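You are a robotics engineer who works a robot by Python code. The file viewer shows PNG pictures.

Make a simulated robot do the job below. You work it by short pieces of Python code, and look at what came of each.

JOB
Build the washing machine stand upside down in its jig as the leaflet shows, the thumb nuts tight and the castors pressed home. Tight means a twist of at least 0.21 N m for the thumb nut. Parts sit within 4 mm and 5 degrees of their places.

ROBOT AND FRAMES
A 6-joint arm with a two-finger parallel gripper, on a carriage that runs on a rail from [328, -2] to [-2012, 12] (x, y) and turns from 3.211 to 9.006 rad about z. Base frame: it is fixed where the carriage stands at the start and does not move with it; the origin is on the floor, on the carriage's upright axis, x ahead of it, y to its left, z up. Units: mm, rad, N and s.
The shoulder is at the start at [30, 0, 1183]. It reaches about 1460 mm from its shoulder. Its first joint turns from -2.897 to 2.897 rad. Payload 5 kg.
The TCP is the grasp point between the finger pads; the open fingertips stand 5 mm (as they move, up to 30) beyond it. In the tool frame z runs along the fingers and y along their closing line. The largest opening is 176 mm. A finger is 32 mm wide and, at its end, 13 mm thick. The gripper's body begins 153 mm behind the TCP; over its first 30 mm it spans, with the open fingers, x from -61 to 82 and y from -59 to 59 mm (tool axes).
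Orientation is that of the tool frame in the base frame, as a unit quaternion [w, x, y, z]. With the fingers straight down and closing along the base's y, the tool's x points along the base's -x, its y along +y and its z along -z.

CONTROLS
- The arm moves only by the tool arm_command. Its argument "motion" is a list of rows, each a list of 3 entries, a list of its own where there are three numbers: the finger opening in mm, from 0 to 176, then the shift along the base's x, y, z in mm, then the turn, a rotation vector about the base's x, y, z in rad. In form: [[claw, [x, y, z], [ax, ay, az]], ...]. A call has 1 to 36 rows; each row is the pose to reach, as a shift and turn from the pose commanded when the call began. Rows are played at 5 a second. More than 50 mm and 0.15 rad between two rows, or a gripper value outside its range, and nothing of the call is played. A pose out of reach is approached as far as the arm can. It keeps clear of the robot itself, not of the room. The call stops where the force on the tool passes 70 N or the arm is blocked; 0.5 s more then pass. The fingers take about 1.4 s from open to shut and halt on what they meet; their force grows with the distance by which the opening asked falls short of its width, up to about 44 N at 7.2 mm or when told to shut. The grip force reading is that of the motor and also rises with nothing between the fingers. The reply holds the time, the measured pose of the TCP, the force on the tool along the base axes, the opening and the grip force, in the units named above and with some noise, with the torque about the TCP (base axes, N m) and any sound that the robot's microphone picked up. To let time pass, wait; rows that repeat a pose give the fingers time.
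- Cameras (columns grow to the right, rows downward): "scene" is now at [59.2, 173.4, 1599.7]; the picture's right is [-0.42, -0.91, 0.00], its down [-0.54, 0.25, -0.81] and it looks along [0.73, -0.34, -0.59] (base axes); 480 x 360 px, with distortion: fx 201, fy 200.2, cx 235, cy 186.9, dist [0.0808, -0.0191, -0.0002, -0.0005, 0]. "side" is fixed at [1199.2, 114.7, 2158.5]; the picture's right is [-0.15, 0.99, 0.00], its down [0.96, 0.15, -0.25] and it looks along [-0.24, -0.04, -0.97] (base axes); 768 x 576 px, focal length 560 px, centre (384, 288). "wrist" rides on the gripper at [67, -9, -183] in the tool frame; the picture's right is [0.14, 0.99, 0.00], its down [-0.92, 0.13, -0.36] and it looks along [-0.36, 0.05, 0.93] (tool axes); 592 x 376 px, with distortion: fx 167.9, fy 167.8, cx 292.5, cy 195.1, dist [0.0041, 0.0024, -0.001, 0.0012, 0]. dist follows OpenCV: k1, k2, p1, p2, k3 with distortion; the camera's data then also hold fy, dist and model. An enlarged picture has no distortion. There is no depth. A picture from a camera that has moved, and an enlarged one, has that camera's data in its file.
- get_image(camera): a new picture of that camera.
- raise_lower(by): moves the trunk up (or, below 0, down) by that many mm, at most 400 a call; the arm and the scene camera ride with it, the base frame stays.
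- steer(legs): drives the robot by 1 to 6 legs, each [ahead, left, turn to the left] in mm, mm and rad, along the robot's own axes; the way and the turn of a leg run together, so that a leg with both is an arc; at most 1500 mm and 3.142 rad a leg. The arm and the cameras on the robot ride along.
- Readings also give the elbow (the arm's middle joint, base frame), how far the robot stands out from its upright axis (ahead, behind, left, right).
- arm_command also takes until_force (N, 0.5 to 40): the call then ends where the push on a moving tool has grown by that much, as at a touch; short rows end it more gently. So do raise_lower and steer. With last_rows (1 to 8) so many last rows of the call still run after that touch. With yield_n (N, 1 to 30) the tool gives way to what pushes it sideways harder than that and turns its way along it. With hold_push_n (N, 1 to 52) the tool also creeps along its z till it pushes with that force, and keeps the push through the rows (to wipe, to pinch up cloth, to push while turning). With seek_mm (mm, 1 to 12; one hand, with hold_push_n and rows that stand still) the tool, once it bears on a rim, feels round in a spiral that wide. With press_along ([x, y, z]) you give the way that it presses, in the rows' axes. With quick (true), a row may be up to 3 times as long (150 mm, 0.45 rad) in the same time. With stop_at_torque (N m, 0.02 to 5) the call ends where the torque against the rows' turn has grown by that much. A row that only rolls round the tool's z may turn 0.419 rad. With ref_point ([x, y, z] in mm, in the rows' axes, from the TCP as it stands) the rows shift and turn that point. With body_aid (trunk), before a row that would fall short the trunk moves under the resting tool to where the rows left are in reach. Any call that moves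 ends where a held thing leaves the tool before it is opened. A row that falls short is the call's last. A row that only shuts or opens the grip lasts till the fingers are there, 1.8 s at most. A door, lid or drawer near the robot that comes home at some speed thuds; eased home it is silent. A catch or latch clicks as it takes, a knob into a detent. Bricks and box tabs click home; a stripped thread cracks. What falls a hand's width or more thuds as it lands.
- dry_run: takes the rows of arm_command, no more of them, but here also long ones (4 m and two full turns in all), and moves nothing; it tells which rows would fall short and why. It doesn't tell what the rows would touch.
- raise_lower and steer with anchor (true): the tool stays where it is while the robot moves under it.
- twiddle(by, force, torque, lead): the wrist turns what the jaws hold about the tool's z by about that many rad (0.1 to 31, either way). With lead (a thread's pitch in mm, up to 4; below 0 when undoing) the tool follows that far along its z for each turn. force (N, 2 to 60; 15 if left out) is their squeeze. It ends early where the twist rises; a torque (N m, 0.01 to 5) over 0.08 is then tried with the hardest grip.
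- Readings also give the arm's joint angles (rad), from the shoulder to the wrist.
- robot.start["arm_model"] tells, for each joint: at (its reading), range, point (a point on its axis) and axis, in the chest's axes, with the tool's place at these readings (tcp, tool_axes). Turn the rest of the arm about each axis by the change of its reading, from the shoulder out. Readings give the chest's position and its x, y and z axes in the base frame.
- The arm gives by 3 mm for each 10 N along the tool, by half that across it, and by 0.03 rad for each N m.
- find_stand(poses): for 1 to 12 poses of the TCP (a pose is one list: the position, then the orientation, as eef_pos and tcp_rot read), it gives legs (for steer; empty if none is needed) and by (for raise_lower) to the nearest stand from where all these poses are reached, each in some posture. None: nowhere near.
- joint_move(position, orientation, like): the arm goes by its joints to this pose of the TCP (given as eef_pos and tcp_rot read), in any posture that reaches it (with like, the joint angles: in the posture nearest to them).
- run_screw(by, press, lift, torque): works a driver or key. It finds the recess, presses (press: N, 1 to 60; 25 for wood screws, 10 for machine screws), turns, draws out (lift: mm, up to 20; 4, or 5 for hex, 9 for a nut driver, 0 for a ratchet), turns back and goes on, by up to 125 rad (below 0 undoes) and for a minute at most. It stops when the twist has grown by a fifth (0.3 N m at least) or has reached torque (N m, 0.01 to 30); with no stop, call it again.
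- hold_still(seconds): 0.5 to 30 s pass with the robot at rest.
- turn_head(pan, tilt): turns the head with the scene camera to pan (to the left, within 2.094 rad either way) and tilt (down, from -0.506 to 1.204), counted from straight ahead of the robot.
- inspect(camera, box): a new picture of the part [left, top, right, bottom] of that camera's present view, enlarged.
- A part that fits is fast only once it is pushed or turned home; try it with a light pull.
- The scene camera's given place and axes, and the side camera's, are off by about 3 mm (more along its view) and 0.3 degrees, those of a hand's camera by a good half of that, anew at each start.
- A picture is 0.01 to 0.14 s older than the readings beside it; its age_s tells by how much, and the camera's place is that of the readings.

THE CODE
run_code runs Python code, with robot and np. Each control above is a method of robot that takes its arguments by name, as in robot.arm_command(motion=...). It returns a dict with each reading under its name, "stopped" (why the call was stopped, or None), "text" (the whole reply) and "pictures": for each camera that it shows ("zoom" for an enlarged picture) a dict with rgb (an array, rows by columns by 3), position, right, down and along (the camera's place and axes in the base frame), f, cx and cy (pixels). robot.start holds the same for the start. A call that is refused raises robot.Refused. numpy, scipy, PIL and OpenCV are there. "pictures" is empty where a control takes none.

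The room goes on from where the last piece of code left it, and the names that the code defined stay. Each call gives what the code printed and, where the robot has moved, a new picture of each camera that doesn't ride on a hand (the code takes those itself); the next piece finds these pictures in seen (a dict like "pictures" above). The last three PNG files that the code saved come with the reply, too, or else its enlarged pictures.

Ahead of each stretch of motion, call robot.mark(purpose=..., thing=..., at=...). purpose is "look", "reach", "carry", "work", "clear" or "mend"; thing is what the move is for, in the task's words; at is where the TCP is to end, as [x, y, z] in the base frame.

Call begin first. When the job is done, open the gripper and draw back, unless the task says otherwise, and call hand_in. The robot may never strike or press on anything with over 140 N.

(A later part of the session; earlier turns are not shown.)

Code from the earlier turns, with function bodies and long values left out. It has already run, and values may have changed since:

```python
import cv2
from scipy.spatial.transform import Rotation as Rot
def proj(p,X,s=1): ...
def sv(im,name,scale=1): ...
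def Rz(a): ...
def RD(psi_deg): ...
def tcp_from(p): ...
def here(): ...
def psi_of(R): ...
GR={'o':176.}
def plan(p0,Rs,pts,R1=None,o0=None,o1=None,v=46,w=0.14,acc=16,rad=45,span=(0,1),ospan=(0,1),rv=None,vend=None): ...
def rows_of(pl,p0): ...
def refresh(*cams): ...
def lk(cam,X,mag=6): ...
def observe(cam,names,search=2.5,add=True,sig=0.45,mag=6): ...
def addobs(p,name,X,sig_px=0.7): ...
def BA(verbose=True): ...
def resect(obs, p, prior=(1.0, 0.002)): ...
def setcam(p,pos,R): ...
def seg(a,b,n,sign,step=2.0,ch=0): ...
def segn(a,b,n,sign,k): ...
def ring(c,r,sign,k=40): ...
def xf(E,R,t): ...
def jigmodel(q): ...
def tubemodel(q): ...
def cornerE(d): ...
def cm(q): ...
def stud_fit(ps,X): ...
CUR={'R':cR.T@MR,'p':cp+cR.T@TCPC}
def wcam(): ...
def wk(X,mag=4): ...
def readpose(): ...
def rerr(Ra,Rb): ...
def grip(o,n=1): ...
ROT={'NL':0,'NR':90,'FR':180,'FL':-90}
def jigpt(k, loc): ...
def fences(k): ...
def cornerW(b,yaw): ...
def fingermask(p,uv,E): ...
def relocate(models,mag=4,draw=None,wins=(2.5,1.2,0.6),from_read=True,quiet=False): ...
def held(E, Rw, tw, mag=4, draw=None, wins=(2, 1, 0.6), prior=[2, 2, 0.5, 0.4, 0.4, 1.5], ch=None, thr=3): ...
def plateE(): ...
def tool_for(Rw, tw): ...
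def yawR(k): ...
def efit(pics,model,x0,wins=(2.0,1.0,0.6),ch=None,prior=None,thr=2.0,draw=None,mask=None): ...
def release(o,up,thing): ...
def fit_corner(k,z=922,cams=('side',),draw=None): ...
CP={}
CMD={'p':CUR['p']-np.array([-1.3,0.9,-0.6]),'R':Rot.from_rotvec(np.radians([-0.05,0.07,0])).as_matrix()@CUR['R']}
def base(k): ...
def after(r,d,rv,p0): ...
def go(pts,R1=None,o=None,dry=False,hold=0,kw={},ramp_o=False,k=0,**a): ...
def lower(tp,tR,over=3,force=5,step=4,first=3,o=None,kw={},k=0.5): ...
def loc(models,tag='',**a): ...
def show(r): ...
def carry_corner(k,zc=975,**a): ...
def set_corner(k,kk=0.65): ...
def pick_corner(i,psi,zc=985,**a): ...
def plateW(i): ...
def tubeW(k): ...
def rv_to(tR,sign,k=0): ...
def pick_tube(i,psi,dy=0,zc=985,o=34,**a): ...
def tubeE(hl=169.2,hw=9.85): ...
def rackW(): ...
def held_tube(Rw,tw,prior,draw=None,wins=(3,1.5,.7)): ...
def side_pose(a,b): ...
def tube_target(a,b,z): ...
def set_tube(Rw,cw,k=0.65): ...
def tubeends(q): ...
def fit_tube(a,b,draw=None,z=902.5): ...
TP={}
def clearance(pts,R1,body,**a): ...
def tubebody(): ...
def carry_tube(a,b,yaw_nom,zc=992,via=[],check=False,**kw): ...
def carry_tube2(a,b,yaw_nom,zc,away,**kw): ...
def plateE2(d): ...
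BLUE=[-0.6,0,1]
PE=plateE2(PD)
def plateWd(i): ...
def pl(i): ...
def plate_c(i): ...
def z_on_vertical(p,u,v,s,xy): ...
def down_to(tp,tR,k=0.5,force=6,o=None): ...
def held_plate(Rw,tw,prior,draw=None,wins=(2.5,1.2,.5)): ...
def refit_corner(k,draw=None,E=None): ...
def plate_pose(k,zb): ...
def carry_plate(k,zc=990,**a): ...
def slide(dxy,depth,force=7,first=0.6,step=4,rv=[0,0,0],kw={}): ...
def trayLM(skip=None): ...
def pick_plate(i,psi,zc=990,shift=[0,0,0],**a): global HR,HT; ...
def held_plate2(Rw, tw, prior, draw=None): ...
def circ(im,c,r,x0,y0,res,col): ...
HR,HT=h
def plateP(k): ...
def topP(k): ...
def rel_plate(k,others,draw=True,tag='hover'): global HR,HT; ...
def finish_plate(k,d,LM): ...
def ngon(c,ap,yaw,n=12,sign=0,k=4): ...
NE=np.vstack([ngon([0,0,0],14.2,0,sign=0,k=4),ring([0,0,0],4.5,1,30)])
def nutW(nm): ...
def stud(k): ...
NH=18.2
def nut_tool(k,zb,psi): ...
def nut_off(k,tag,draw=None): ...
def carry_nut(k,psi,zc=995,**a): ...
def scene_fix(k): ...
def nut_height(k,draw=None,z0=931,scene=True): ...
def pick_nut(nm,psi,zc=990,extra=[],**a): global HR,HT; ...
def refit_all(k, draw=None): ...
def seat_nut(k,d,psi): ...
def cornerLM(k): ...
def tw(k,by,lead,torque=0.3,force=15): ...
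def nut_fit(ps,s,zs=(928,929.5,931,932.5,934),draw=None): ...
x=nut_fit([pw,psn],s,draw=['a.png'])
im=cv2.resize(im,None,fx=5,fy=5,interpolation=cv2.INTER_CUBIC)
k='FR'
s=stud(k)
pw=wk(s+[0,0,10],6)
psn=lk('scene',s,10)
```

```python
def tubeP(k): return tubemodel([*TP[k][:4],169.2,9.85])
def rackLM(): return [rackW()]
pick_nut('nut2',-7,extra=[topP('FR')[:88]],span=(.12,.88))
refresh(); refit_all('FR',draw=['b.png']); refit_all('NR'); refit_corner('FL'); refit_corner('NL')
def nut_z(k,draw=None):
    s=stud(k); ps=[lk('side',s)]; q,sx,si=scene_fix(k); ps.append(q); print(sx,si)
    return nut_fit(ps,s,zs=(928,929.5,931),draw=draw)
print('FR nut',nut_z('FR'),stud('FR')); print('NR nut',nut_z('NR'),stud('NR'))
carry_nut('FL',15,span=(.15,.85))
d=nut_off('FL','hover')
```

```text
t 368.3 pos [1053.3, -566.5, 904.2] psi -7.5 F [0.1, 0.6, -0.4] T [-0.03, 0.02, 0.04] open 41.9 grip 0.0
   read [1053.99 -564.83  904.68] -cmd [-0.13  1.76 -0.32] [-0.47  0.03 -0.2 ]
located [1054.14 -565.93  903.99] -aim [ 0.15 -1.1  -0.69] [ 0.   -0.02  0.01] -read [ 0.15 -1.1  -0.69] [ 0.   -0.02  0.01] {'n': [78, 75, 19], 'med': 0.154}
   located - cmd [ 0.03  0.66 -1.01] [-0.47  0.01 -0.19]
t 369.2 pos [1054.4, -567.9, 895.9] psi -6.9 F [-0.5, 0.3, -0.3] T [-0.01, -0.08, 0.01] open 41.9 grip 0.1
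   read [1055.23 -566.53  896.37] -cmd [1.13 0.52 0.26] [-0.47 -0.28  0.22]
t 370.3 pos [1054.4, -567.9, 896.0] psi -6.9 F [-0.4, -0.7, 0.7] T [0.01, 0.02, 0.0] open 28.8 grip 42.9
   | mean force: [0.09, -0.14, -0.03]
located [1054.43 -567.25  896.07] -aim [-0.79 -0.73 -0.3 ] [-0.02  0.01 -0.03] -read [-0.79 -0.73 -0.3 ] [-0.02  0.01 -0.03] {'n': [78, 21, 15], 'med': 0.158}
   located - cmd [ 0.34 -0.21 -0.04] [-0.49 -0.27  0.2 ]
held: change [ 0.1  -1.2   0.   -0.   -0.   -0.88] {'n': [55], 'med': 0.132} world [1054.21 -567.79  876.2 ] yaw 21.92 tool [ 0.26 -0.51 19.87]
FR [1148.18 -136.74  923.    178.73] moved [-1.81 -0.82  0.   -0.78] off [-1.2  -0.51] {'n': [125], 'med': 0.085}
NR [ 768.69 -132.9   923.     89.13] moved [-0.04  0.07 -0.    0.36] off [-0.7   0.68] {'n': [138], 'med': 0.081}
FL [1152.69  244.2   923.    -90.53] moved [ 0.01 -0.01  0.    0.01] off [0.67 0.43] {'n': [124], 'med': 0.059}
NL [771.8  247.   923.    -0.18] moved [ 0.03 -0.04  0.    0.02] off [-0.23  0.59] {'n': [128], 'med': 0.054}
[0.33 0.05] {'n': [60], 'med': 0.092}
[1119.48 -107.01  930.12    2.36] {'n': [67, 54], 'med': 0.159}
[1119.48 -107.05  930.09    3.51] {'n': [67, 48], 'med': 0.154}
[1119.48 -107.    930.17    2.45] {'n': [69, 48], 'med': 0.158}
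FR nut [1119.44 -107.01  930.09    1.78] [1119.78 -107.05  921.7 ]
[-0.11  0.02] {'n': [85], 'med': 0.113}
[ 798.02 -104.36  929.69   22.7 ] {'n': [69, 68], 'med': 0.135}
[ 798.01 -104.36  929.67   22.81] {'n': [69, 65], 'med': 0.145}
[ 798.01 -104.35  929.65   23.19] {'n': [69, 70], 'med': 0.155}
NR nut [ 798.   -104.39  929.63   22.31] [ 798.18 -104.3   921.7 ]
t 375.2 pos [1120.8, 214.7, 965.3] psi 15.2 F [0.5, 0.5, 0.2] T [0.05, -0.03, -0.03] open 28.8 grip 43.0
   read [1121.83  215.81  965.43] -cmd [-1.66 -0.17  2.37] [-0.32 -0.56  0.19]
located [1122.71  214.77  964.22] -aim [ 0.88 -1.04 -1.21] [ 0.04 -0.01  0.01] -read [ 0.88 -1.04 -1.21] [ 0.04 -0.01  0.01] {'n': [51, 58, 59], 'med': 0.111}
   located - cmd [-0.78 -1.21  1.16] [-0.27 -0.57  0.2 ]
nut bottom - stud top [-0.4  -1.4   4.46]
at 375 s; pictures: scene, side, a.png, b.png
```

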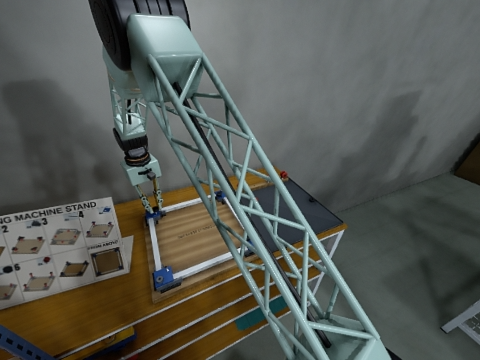

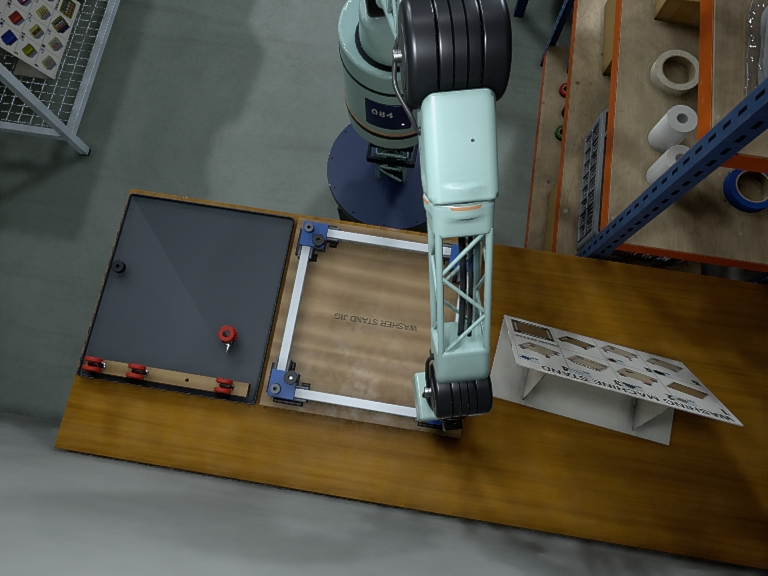

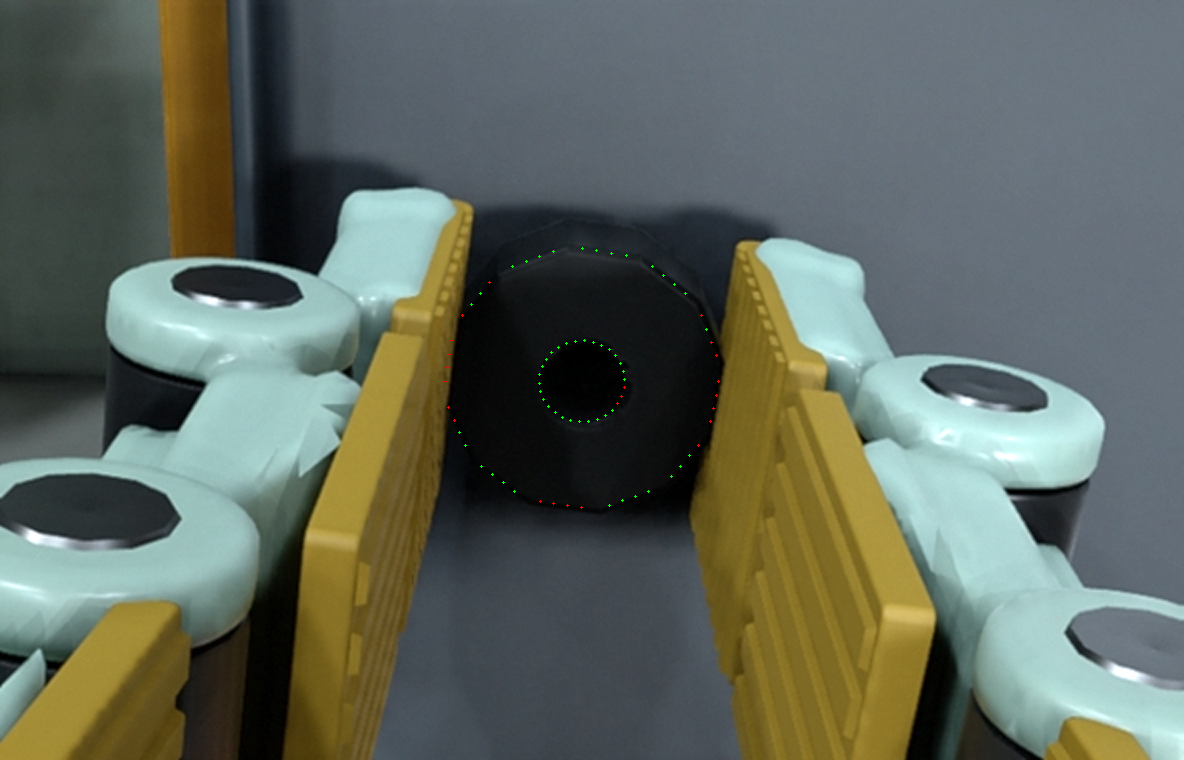

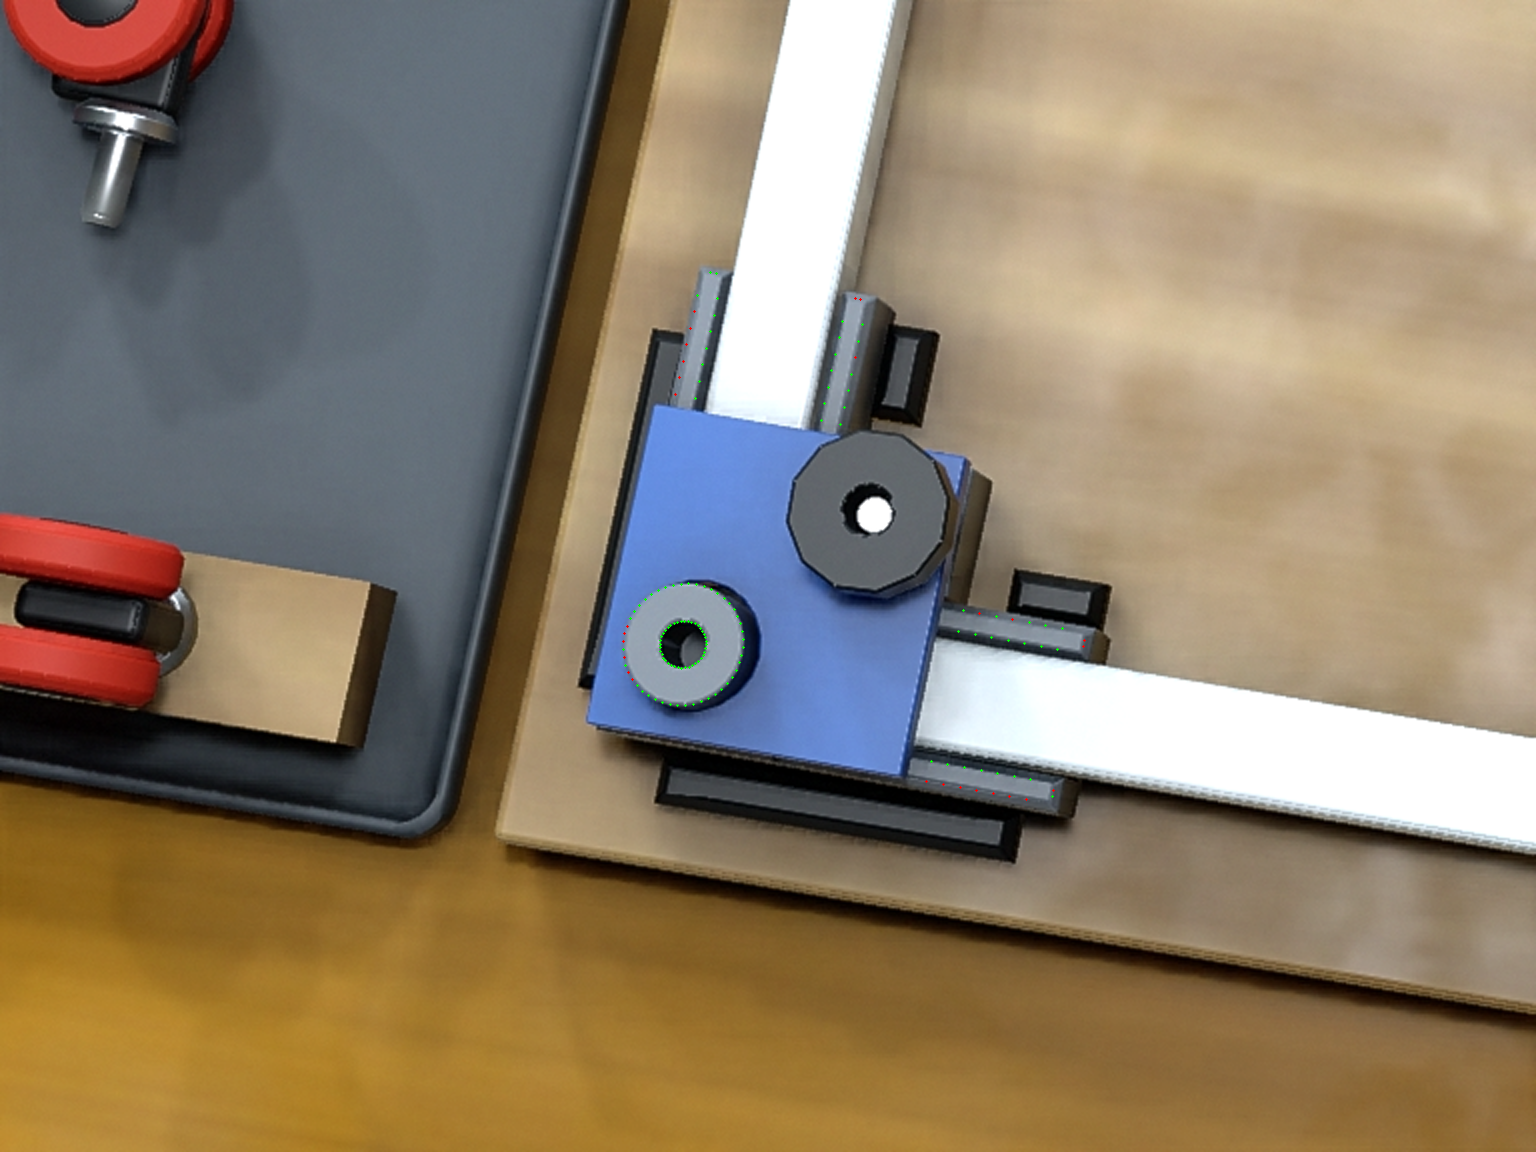

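```python
HT[1]=-0.25
CMD['R']=Rot.from_rotvec(np.radians([-0.3,-0.3,0])).as_matrix()@CMD['R']
d=CUR['p']+CUR['R']@(HT+[0,0,NH])-stud('FL')
d=seat_nut('FL',d,15)
if -7.5<d[2]<-4:
    robot.mark(purpose='work',thing='thumb nut',at=(CUR['p']-[0,0,4]).round().tolist())
    tot=0
    for lead in (1.0,0.4):
        r=tw('FL',31,lead); tot+=r['fingers rolled']
        if r['stopped'] or 'stopped' in r['text']: break
    print('total',tot)
    s=stud('FL'); refresh()
    pw=wk(s+[0,0,10],6); sv((255*(pw['rgb']/255.)**0.6).astype(np.uint8),'a.png',2)
```

```text
t 376.0 pos [1123.7, 216.4, 959.7] psi 14.7 F [-0.2, -0.7, -0.2] T [-0.03, -0.01, 0.0] open 28.8 grip 42.8
   read [1123.78  217.29  960.57] -cmd [-0.45  0.53  0.58] [-0.17 -0.24 -0.13]
located [1124.18  216.52  960.5 ] -aim [ 0.41 -0.77 -0.06] [ 0.    0.02 -0.01] -read [ 0.41 -0.77 -0.06] [ 0.    0.02 -0.01] {'n': [55, 64, 33], 'med': 0.092}
   located - cmd [-0.04 -0.24  0.52] [-0.16 -0.22 -0.14]
nut bottom - stud top [0.62 0.67 0.74]
t 377.5 pos [1122.8, 214.9, 953.9] psi 14.6 F [-0.4, -1.4, 0.1] T [-0.07, -0.01, -0.04] open 28.8 grip 42.7
   | stopped in row 5: the force on the tool changed by as much as was asked; the commanded pose now lies on the row's line, as far along as the tool got
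   read [1122.87  216.31  954.73] -cmd [-0.73  0.22  4.99] [-0.21 -0.29 -0.15]
   went down 5.769431288918668
located [1123.33  215.62  954.9 ] -aim [ 0.46 -0.68  0.17] [-0.03 -0.03  0.06] -read [ 0.46 -0.68  0.17] [-0.03 -0.03  0.06] {'n': [50, 64, 31], 'med': 0.098}
   located - cmd [-0.28 -0.46  0.17] [-0.24 -0.33 -0.1 ]
nut bottom - stud top [-0.17 -0.28 -4.86]
t 444.8 pos [1122.7, 214.9, 950.4] psi -135.8 F [0.0, -0.2, -0.3] T [-0.01, 0.0, 0.02] open 42.9 grip 0.1
   | mean force: [-0.04, 0.01, -0.01]
   | fingers rolled: 21.468
   | strokes: 8
[-0.251, 0.82, 0.0, 1.562, 0.01, 0.764, 2.611]
located [1123.19  214.47  950.52] -aim [-0.02  1.65 -0.11] [ 0.02 -0.02  0.11] -read [-0.02  1.65 -0.11] [ 0.02 -0.02  0.11] {'n': [46, 39], 'med': 0.11}
   located - cmd [-0.02  1.65 -0.11] [ 0.02 -0.02  0.11]
t 482.3 pos [1122.7, 215.1, 950.5] psi -19.6 F [-0.4, 0.2, 0.3] T [0.0, -0.01, 0.01] open 62.5 grip 0.5
   | mean force: [0.1, -0.1, 0.05]
   | fingers rolled: 4.119
   | strokes: 4
   | stopped: the twist at the wrist rose to the torque asked for
[-0.248, 0.815, 0.0, 1.573, 0.023, 0.749, 0.572]
located [1123.12  214.94  950.8 ] -aim [-0.07  0.56 -0.06] [ 0.04  0.01 -0.06] -read [-0.07  0.56 -0.06] [ 0.04  0.01 -0.06] {'n': [30, 105], 'med': 0.17}
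   located - cmd [-0.07  0.56 -0.06] [ 0.04  0.01 -0.06]
total 25.587
at 482 s; pictures: scene, side, a.png
```

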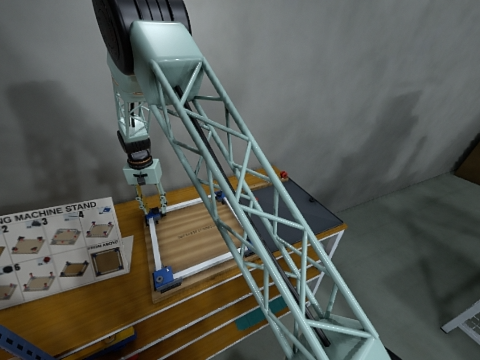

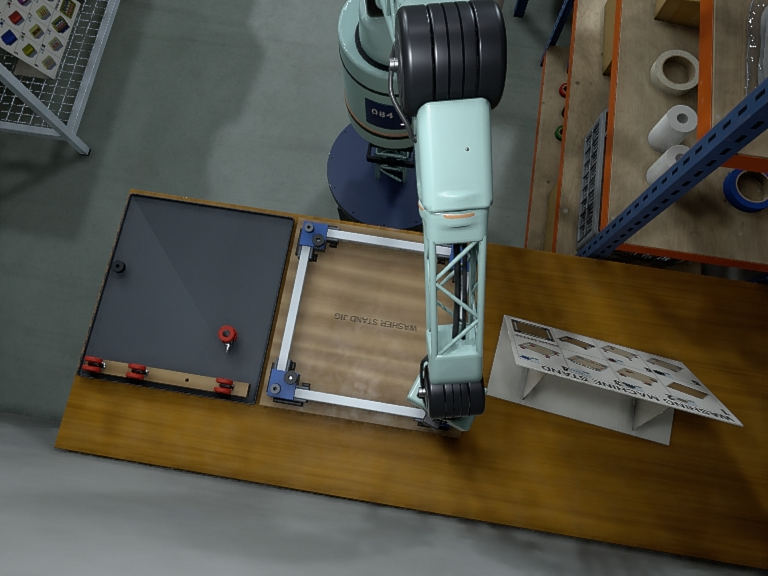

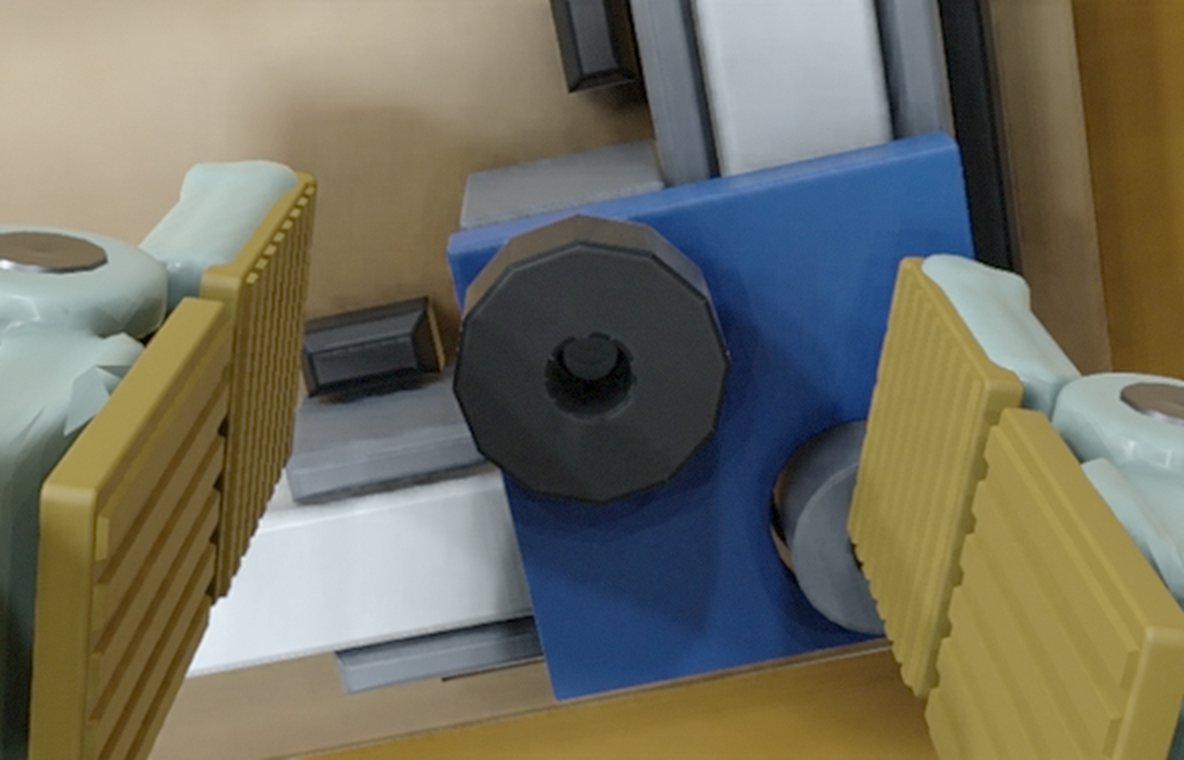

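```python
def twist_test(k,turn=30):
    s=stud(k); pw=wk(s+[0,0,10],6); res=[]
    for y0 in range(0,30,5):
        x,info=efit([pw],lambda q:xf(NE,Rz(np.radians(q[2])),[q[0],q[1],929.9]),[s[0],s[1],y0],wins=(2,1,.5),prior=[2,2,10],thr=1.5,mask=fingermask); res.append((info['med']/info['n'][0],x,info))
    res.sort(key=lambda t:t[0]); x=res[0][1]; print('nut',x,res[0][2],res[1][1])
    psi=psi_of(CUR['R']); dpsi=turn+((x[2]-90-psi-turn)+15)%30-15; print('turn to flats',dpsi)
    robot.mark(purpose='work',thing='thumb nut',at=[round(x[0]),round(x[1]),948])
    d=np.array([x[0]-CUR['p'][0],x[1]-CUR['p'][1],948-CUR['p'][2]]); a=np.radians(dpsi); n=max(2,int(np.ceil(abs(a)/0.14)))
    rows=[[38,[d[0]*(i+1)/n,d[1]*(i+1)/n,0],[0,0,a*(i+1)/n]] for i in range(n)]+[[38,d.tolist(),[0,0,a]],[20,d.tolist(),[0,0,a]]]
    r=robot.arm_command(motion=[[o,list(map(float,p)),list(map(float,v))] for o,p,v in rows]); show(r); GR['o']=20; after(r,d,np.array([0,0,a]),None)
    psi0=psi_of(CUR['R']); q0=r['joint angles'][-1]
    r=robot.arm_command(motion=[[20,[0,0,0],[0,0,-0.005*(i+1)]] for i in range(20)],stop_at_torque=0.25); show(r)
    CUR['p'],CUR['R']=readpose(); print('turned deg',psi_of(CUR['R'])-psi0,'joint',r['joint angles'][-1]-q0)
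    loc([fences(k)]+cornerLM(k)[2:],'chk')
    e=Rot.from_matrix(CUR['R']@RD(psi_of(CUR['R'])).T).as_rotvec(); CMD.update(p=CUR['p'].copy(),R=Rot.from_rotvec(0.7*e).as_matrix()@RD(psi_of(CUR['R'])))
    pw=wk(s+[0,0,10],6)
    x2,info=efit([pw],lambda q:xf(NE,Rz(np.radians(q[2])),[q[0],q[1],929.9]),x,wins=(1.5,1,.5),prior=[2,2,10],thr=1.5,mask=fingermask,draw=['a.png']); print('nut after',x2,info)
    return r
r=twist_test('FL',35)
```

```text
nut [1122.83  215.04    8.37] {'n': [68], 'med': 0.112} [1122.83  215.05    8.5 ]
turn to flats 27.993490199117772
t 484.2 pos [1122.8, 213.7, 947.5] psi 8.4 F [-0.9, -0.6, -0.4] T [0.04, 0.02, 0.03] open 29.9 grip 36.4
   read [1122.41  214.7   948.59] -cmd [-0.42 -0.34  0.59] [0.67 0.14 0.24]
t 490.8 pos [1122.6, 213.8, 947.5] psi 3.2 F [-0.3, 0.2, 0.2] T [0.01, 0.02, 0.2] open 29.9 grip 36.1
turned deg -5.48223905421486 joint 0.09200000000000001
located [1123.11  215.14  948.26] -aim [ 1.28 -0.24 -0.42] [-0.01 -0.03  0.13] -read [ 1.28 -0.24 -0.42] [-0.01 -0.03  0.13] {'n': [19, 34], 'med': 0.306}
   located - cmd [0.28 0.1  0.26] [ 0.55  0.13 -5.11]
nut after [1123.1   215.25    4.33] {'n': [59], 'med': 0.119}
at 491 s; pictures: scene, side, a.png
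```

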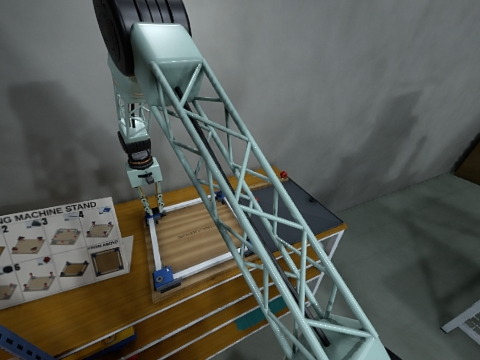

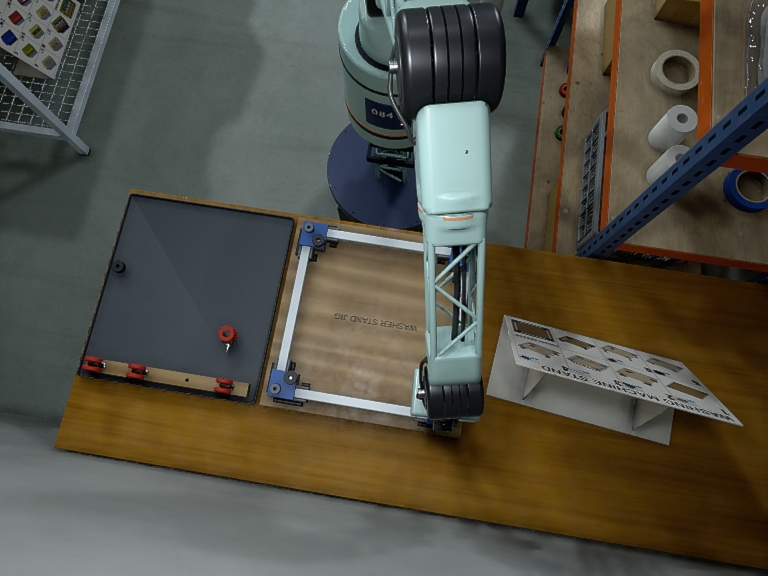

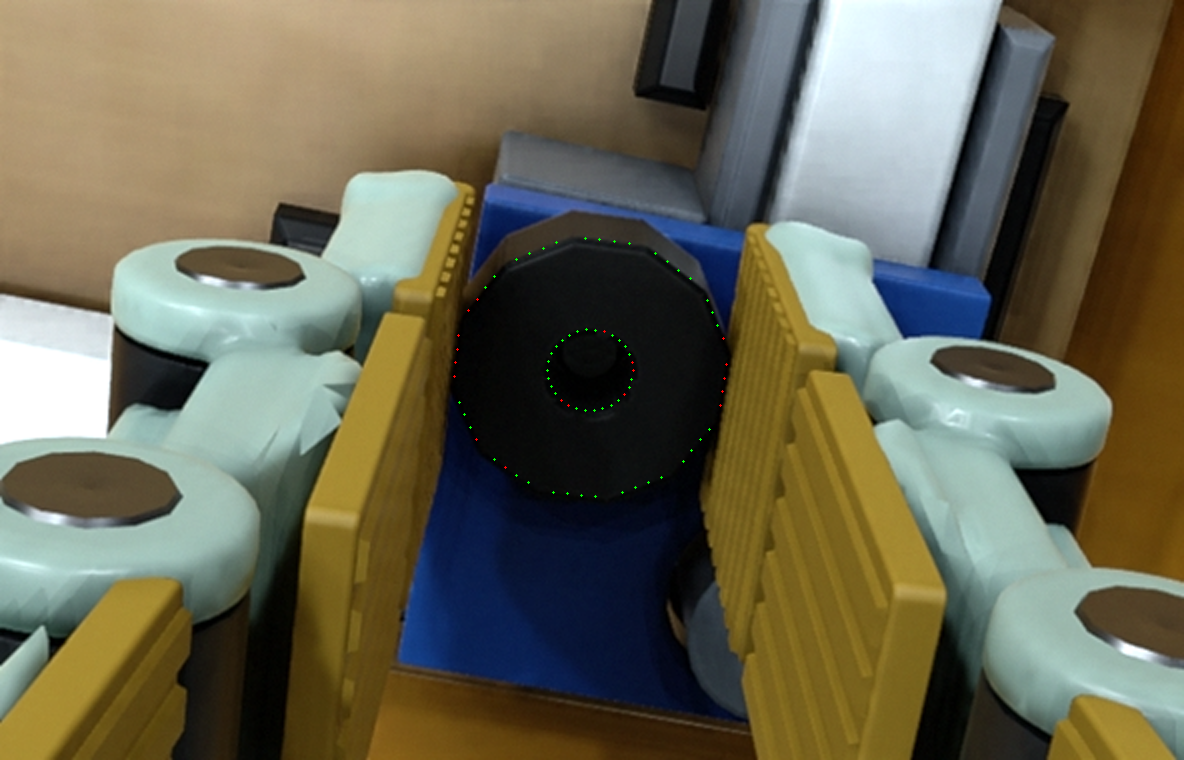

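```python
def regrip(dpsi,d=[0,0,0]):
    a=np.radians(dpsi); d=np.array(d,float); n=max(1,int(np.ceil(abs(a)/(0.4 if not d.any() else 0.14))))
    rows=[[38,[0,0,0],[0,0,0]]]+[[38,(d*(i+1)/n).tolist(),[0,0,float(a*(i+1)/n)]] for i in range(n)]+[[20,d.tolist(),[0,0,float(a)]]]
    r=robot.arm_command(motion=rows); show(r); GR['o']=20; after(r,d,np.array([0,0,a]),None); return r
def snug(lim=0.3,step=0.02,n=36):
    refresh('wrist'); psi0=psi_of(readpose()[1])
    r=robot.arm_command(motion=[[20,[0,0,0],[0,0,-step*(i+1)]] for i in range(n)],stop_at_torque=lim); show(r)
    CUR['p'],CUR['R']=readpose(); t=(psi_of(CUR['R'])-psi0+180)%360-180; print('turned deg',t)
    CMD['R']=Rz(np.radians(t))@CMD['R']; return r,t
r=regrip(61)
r,t=snug(0.3)
```

```text
t 493.6 pos [1122.8, 213.9, 947.7] psi 63.8 F [1.1, -0.8, -0.1] T [0.0, 0.01, 0.04] open 28.7 grip 42.4
   read [1122.24  215.59  948.45] -cmd [-0.87  0.45  0.19] [ 0.11  0.12 -0.37]
t 494.5 pos [1122.9, 213.9, 947.7] psi 62.7 F [-0.5, -1.2, -0.6] T [-0.01, 0.05, -0.02] open 28.7 grip 43.2
   | stopped in row 3: the torque grew by the amount asked; the commanded pose is now the measured one
turned deg -1.1122601945168924
at 495 s; pictures: scene, side
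```

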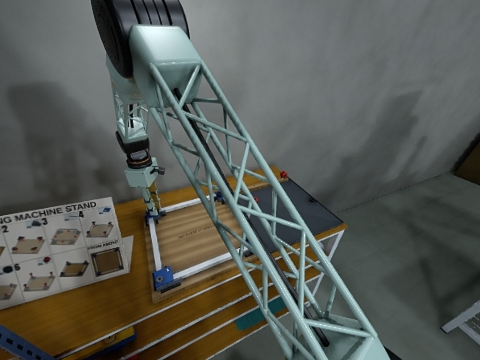

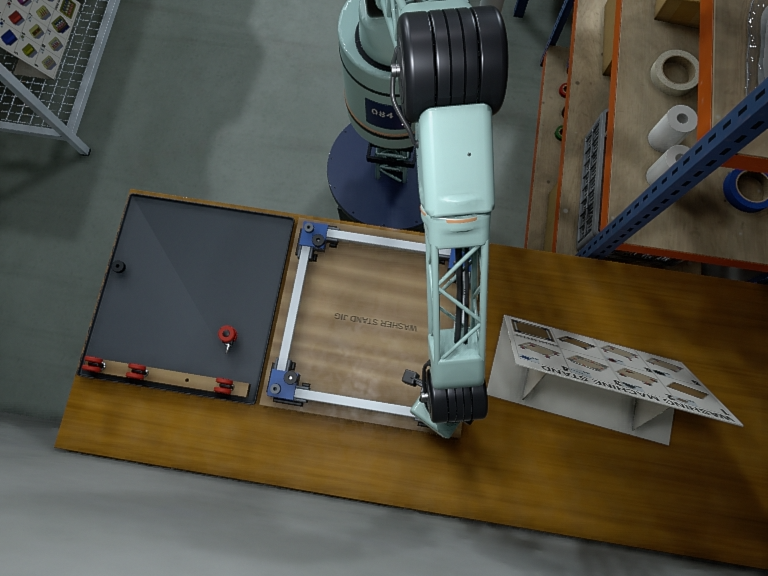

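```python
def wind(total=0.032,step=0.004,lim=0.36,hold=3):
    refresh('wrist'); psi0=psi_of(readpose()[1]); n=int(round(total/step))
    rows=[[20,[0,0,0],[0,0,-step*(i+1)]] for i in range(n)]; rows+=[rows[-1]]*hold
    r=robot.arm_command(motion=rows,stop_at_torque=lim); show(r)
    CUR['p'],CUR['R']=readpose(); t=(psi_of(CUR['R'])-psi0+180)%360-180; print('turned deg',t)
    CMD['R']=Rz(np.radians(t) if r['stopped'] else -total)@CMD['R']; return r
r=wind()
```

```text
t 497.6 pos [1122.8, 213.9, 947.7] psi 61.4 F [0.4, -0.3, -0.6] T [0.01, -0.01, 0.14] open 28.7 grip 42.9
   | mean force: [0.19, 0.02, 0.22]
turned deg -1.270270699345872
at 498 s; pictures: scene, side
```

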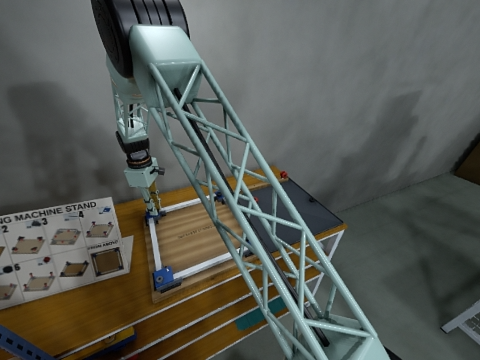

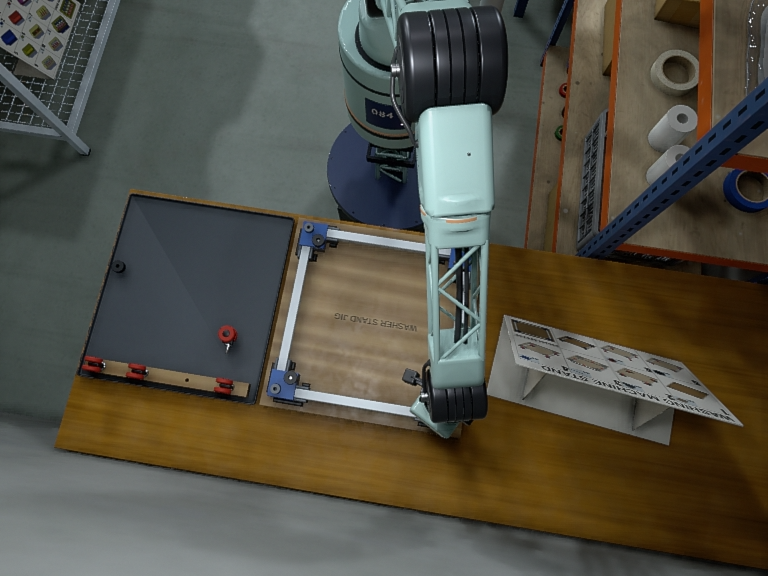

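```python
def nut_yaw(k,draw=None):
    refresh('wrist'); CUR['p'],CUR['R']=readpose(); s=stud(k); pw=wk(s+[0,0,10],6); res=[]
    for y0 in range(0,30,5):
        x,info=efit([pw],lambda q:xf(NE,Rz(np.radians(q[2])),[q[0],q[1],929.9]),[s[0],s[1],y0],wins=(2,1,.5),prior=[2,2,10],thr=1.2,mask=fingermask); res.append((info['med']/info['n'][0],x,info))
    res.sort(key=lambda t:t[0]); x=res[0][1]
    xp,ip=efit([pw],lambda q:xf(PE[76:],Rz(np.radians(q[2])),[q[0],q[1],911]),[CP[k][0],CP[k][1],CP[k][3]],wins=(2.5,1,.5),prior=[2,2,3],ch=BLUE,thr=3,mask=fingermask)
    if draw: sv((255*(pw['rgb']/255.)**0.5).astype(np.uint8),draw,2)
    print('nut yaw %.2f %.2f'%(x[2]%30,res[1][1][2]%30),res[0][2],'psi %.2f'%psi_of(CUR['R']),'plate yaw %.2f'%xp[2],ip); return x
x=nut_yaw('FL','a.png')
r=robot.hold_still(seconds=0.5); print(r['wrist_torque'],r['text'].split('\n')[-1])
```

```text
nut yaw 0.79 29.97 {'n': [53], 'med': 0.128} psi 61.51 plate yaw -88.40 {'n': [18], 'med': 0.129}
[0.0, 0.02, 0.12] head pan, tilt: [-0.433, 0.635]
at 498 s; pictures: scene, side, a.png
```

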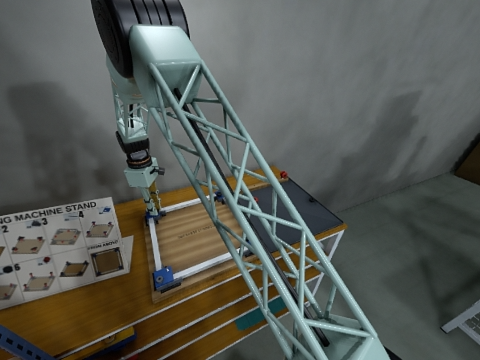

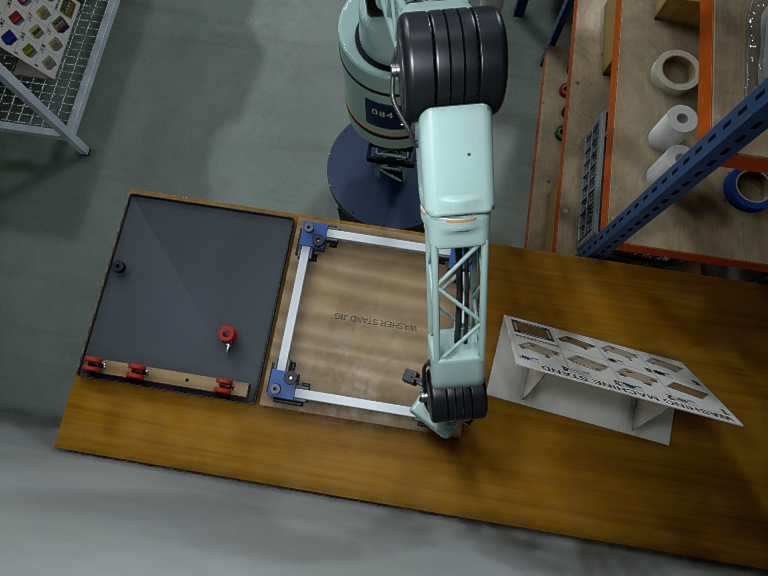

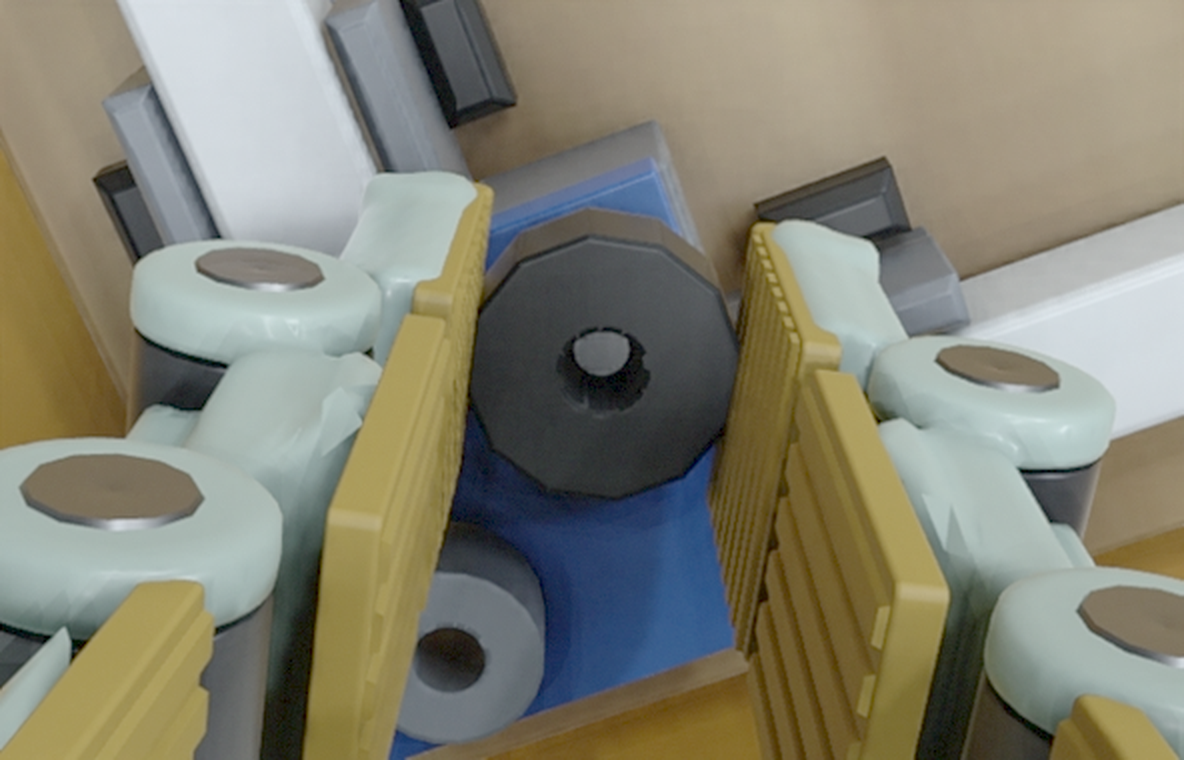

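```python
robot.mark(purpose='work',thing='thumb nut',at=[1123,215,948])
x0=nut_yaw('FL')
r=wind(total=0.32,step=0.01,lim=0.25,hold=3)
x1=nut_yaw('FL',draw='a.png')
```

```text
nut yaw 0.73 0.13 {'n': [52], 'med': 0.111} psi 61.48 plate yaw -89.72 {'n': [20], 'med': 0.051}
t 503.6 pos [1123.0, 213.8, 947.7] psi 53.5 F [-0.4, -0.8, -0.2] T [0.0, 0.0, -0.02] open 28.7 grip 42.8
   | stopped in row 16: the torque grew by the amount asked; the commanded pose is now the measured one
turned deg -7.945096896291602
nut yaw 22.16 21.44 {'n': [40], 'med': 0.105} psi 53.54 plate yaw -89.71 {'n': [19], 'med': 0.036}
at 504 s; pictures: scene, side, a.png
```

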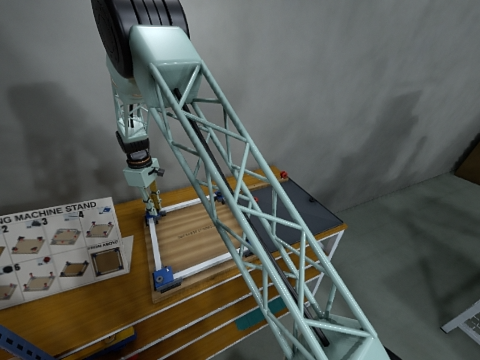

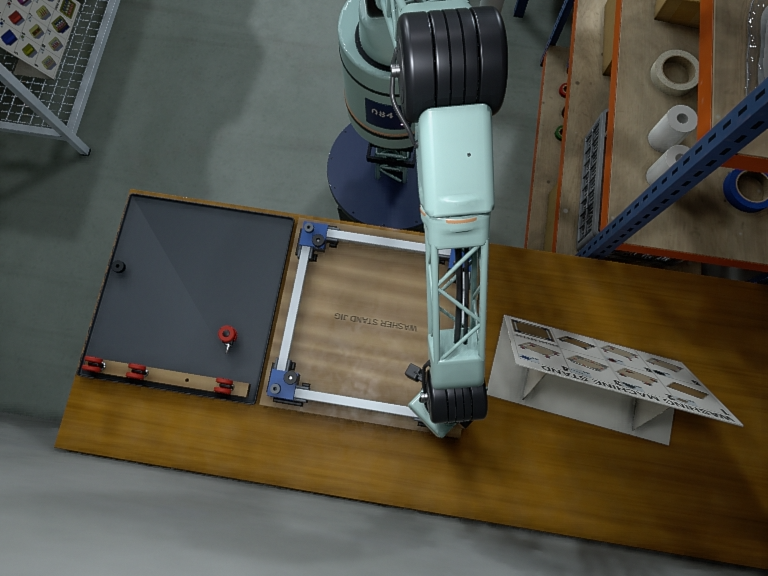

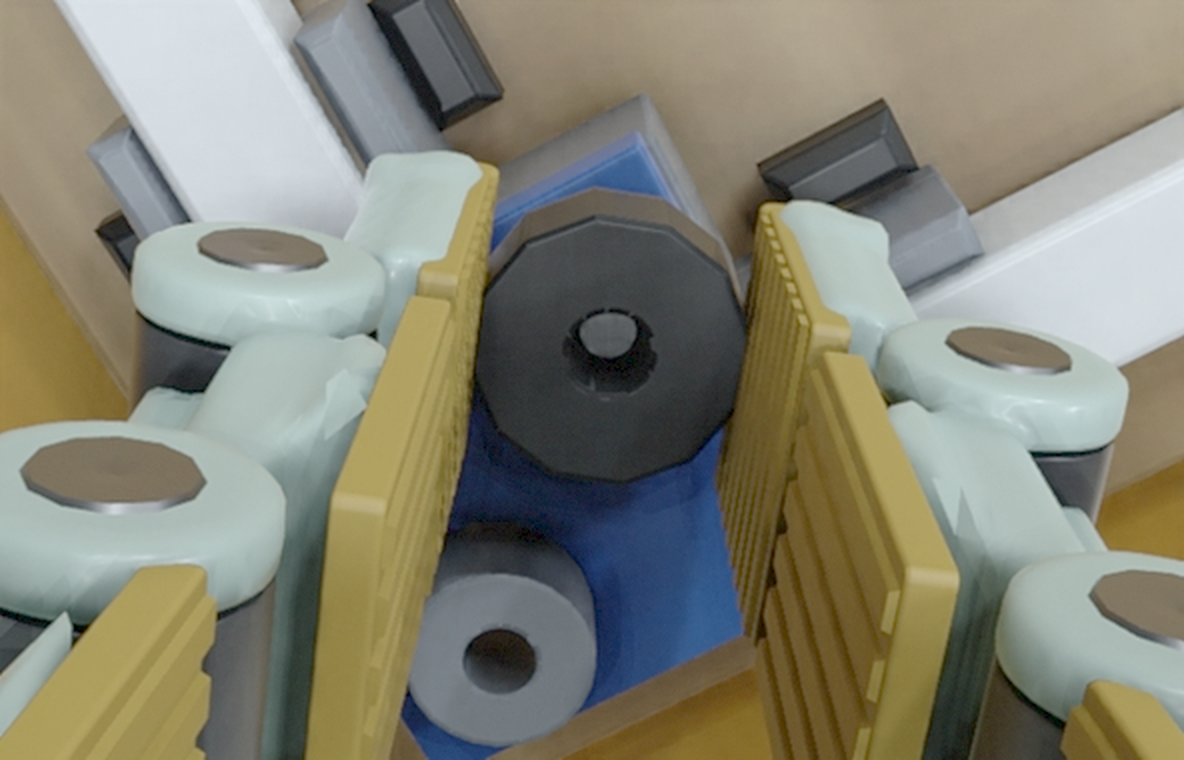

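```python
r=wind(total=0.32,step=0.01,lim=0.33,hold=3)
x1=nut_yaw('FL')
```

```text
t 505.2 pos [1123.0, 213.7, 947.7] psi 52.2 F [0.2, 0.0, -0.4] T [0.0, 0.01, -0.03] open 28.7 grip 42.9
   | stopped in row 4: the torque grew by the amount asked; the commanded pose is now the measured one
turned deg -1.3381093710123082
nut yaw 23.50 22.03 {'n': [58], 'med': 0.132} psi 52.20 plate yaw -87.44 {'n': [14], 'med': 0.119}
at 505 s; pictures: scene, side, 913_zoom.png
```

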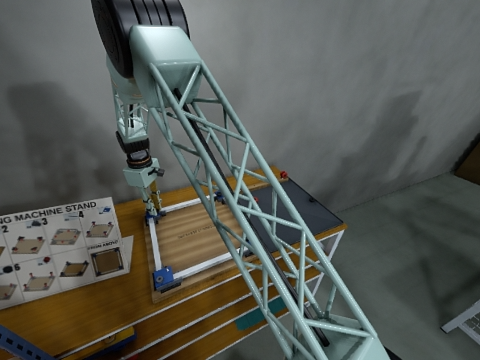

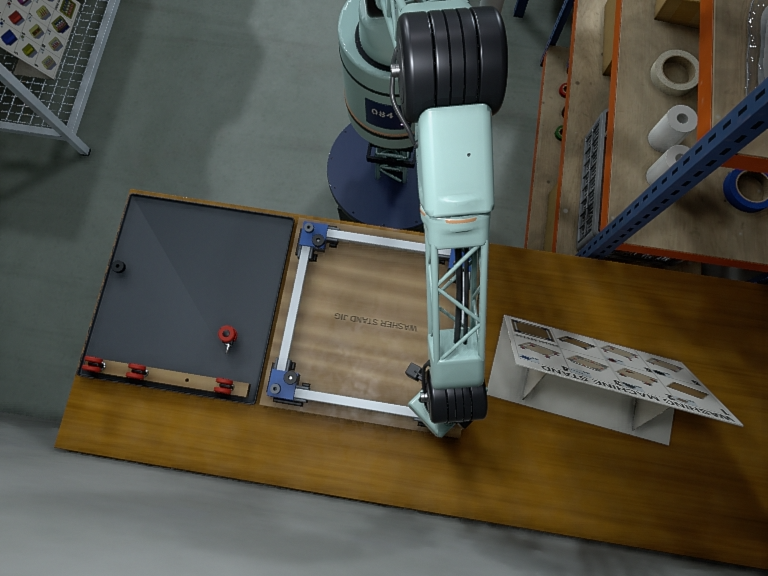

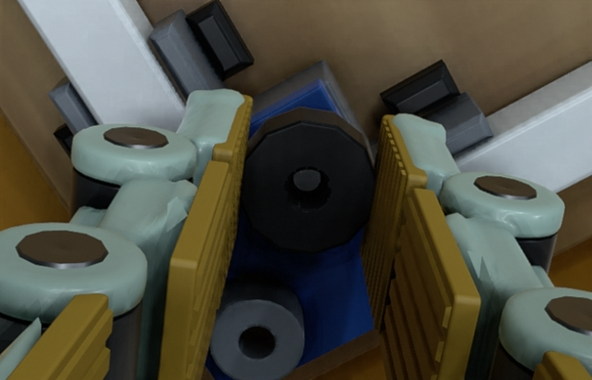

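```python
r=wind(total=0.02,step=0.004,lim=0.45,hold=5)
print(r['text'])
x1=nut_yaw('FL')
```

```text
t 508.1 pos [1123.0, 213.8, 947.7] psi 51.3 F [-0.7, -3.3, -0.3] T [-0.03, 0.01, 0.08] open 28.7 grip 42.6
   | mean force: [-1.43, -2.81, 0.0]
turned deg -0.7654536565559624
clock: 508.1
eef_pos: [1123.0, 213.8, 947.7]
tcp_rot: [-0.008, -0.433, 0.901, 0.005]
contact_force: [-0.7, -3.3, -0.3]
mean force: [-1.43, -2.81, 0.0]
wrist_torque: [-0.03, 0.01, 0.08]
opening: 28.7
grip_force: 42.6
joint angles: [-0.251, 0.827, 0.0, 1.552, 0.01, 0.778, -0.654]
elbow: [784.1, 125.0, 1590.2]
joints allow a turn about the tool's z of: [3.665, -2.269]
trunk travel left (down, up): [-150.0, 200.0]
robot x, y, heading: [257.3, 1.8, -0.001]
stands out: [938.0, 2502.0, 360.0, 247.0]
chest position: [259.3, -1.7, 1183.4]
chest axes: [[1.0, -0.0016, 0.0], [0.0016, 1.0, 0.0001], [0.0, -0.0001, 1.0]]
head pan, tilt: [-0.433, 0.635]
nut yaw 21.54 19.98 {'n': [56], 'med': 0.133} psi 51.43 plate yaw -89.17 {'n': [17], 'med': 0.078}
at 508 s; pictures: scene, side, 921_zoom.png
```

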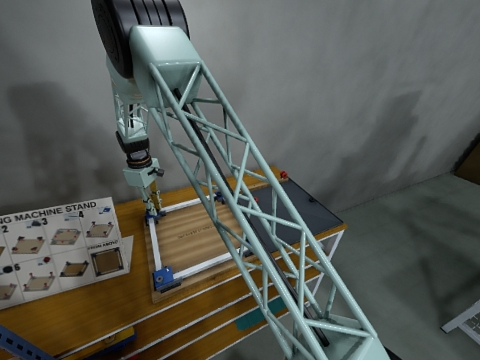

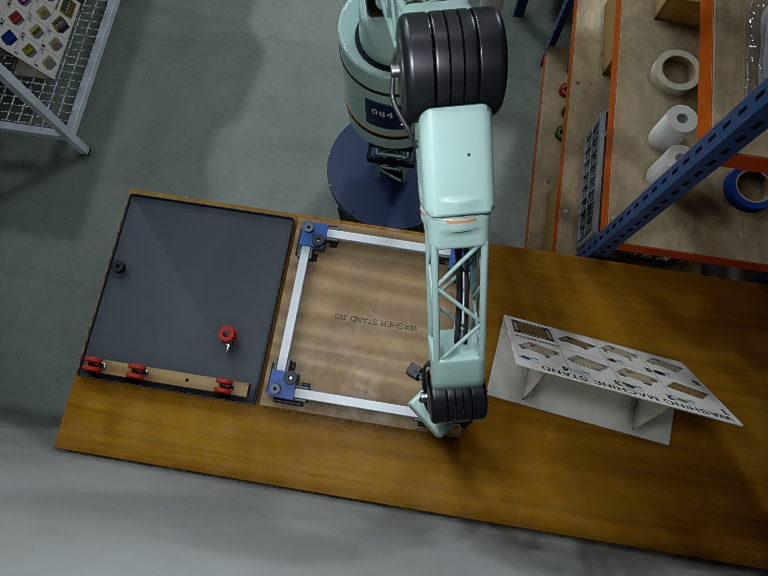

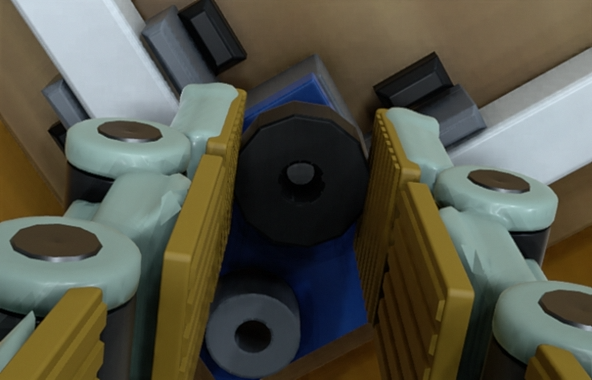

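```python
def tq(n=4):
    out=[]
    for i in range(n):
        r=robot.hold_still(seconds=0.5); out.append((r['clock'],r['wrist_torque'][2],r['joint angles'][-1]))
    print(out)
tq(3)
r=robot.arm_command(motion=[[20,[0,0,0],[0,0,-0.008*(i+1)]] for i in range(3)]); show(r); print(r['joint angles'][-1])
CMD['R']=Rz(-0.024)@CMD['R']
tq(6)
x1=nut_yaw('FL')
```

```text
[(508.6, 0.12, -0.654), (509.1, 0.13, -0.654), (509.6, 0.11, -0.654)]
t 510.4 pos [1123.0, 213.7, 947.7] psi 50.4 F [-0.1, 0.1, -0.1] T [-0.02, 0.01, 0.27] open 28.7 grip 42.6
-0.641
[(510.9, 0.17, -0.635), (511.4, 0.15, -0.634), (511.9, 0.13, -0.634), (512.5, 0.1, -0.634), (513.0, 0.09, -0.634), (513.5, 0.11, -0.634)]
nut yaw 19.82 26.13 {'n': [57], 'med': 0.146} psi 50.07 plate yaw -90.18 {'n': [12], 'med': 0.027}
at 513 s; pictures: scene, side, 935_zoom.png
```

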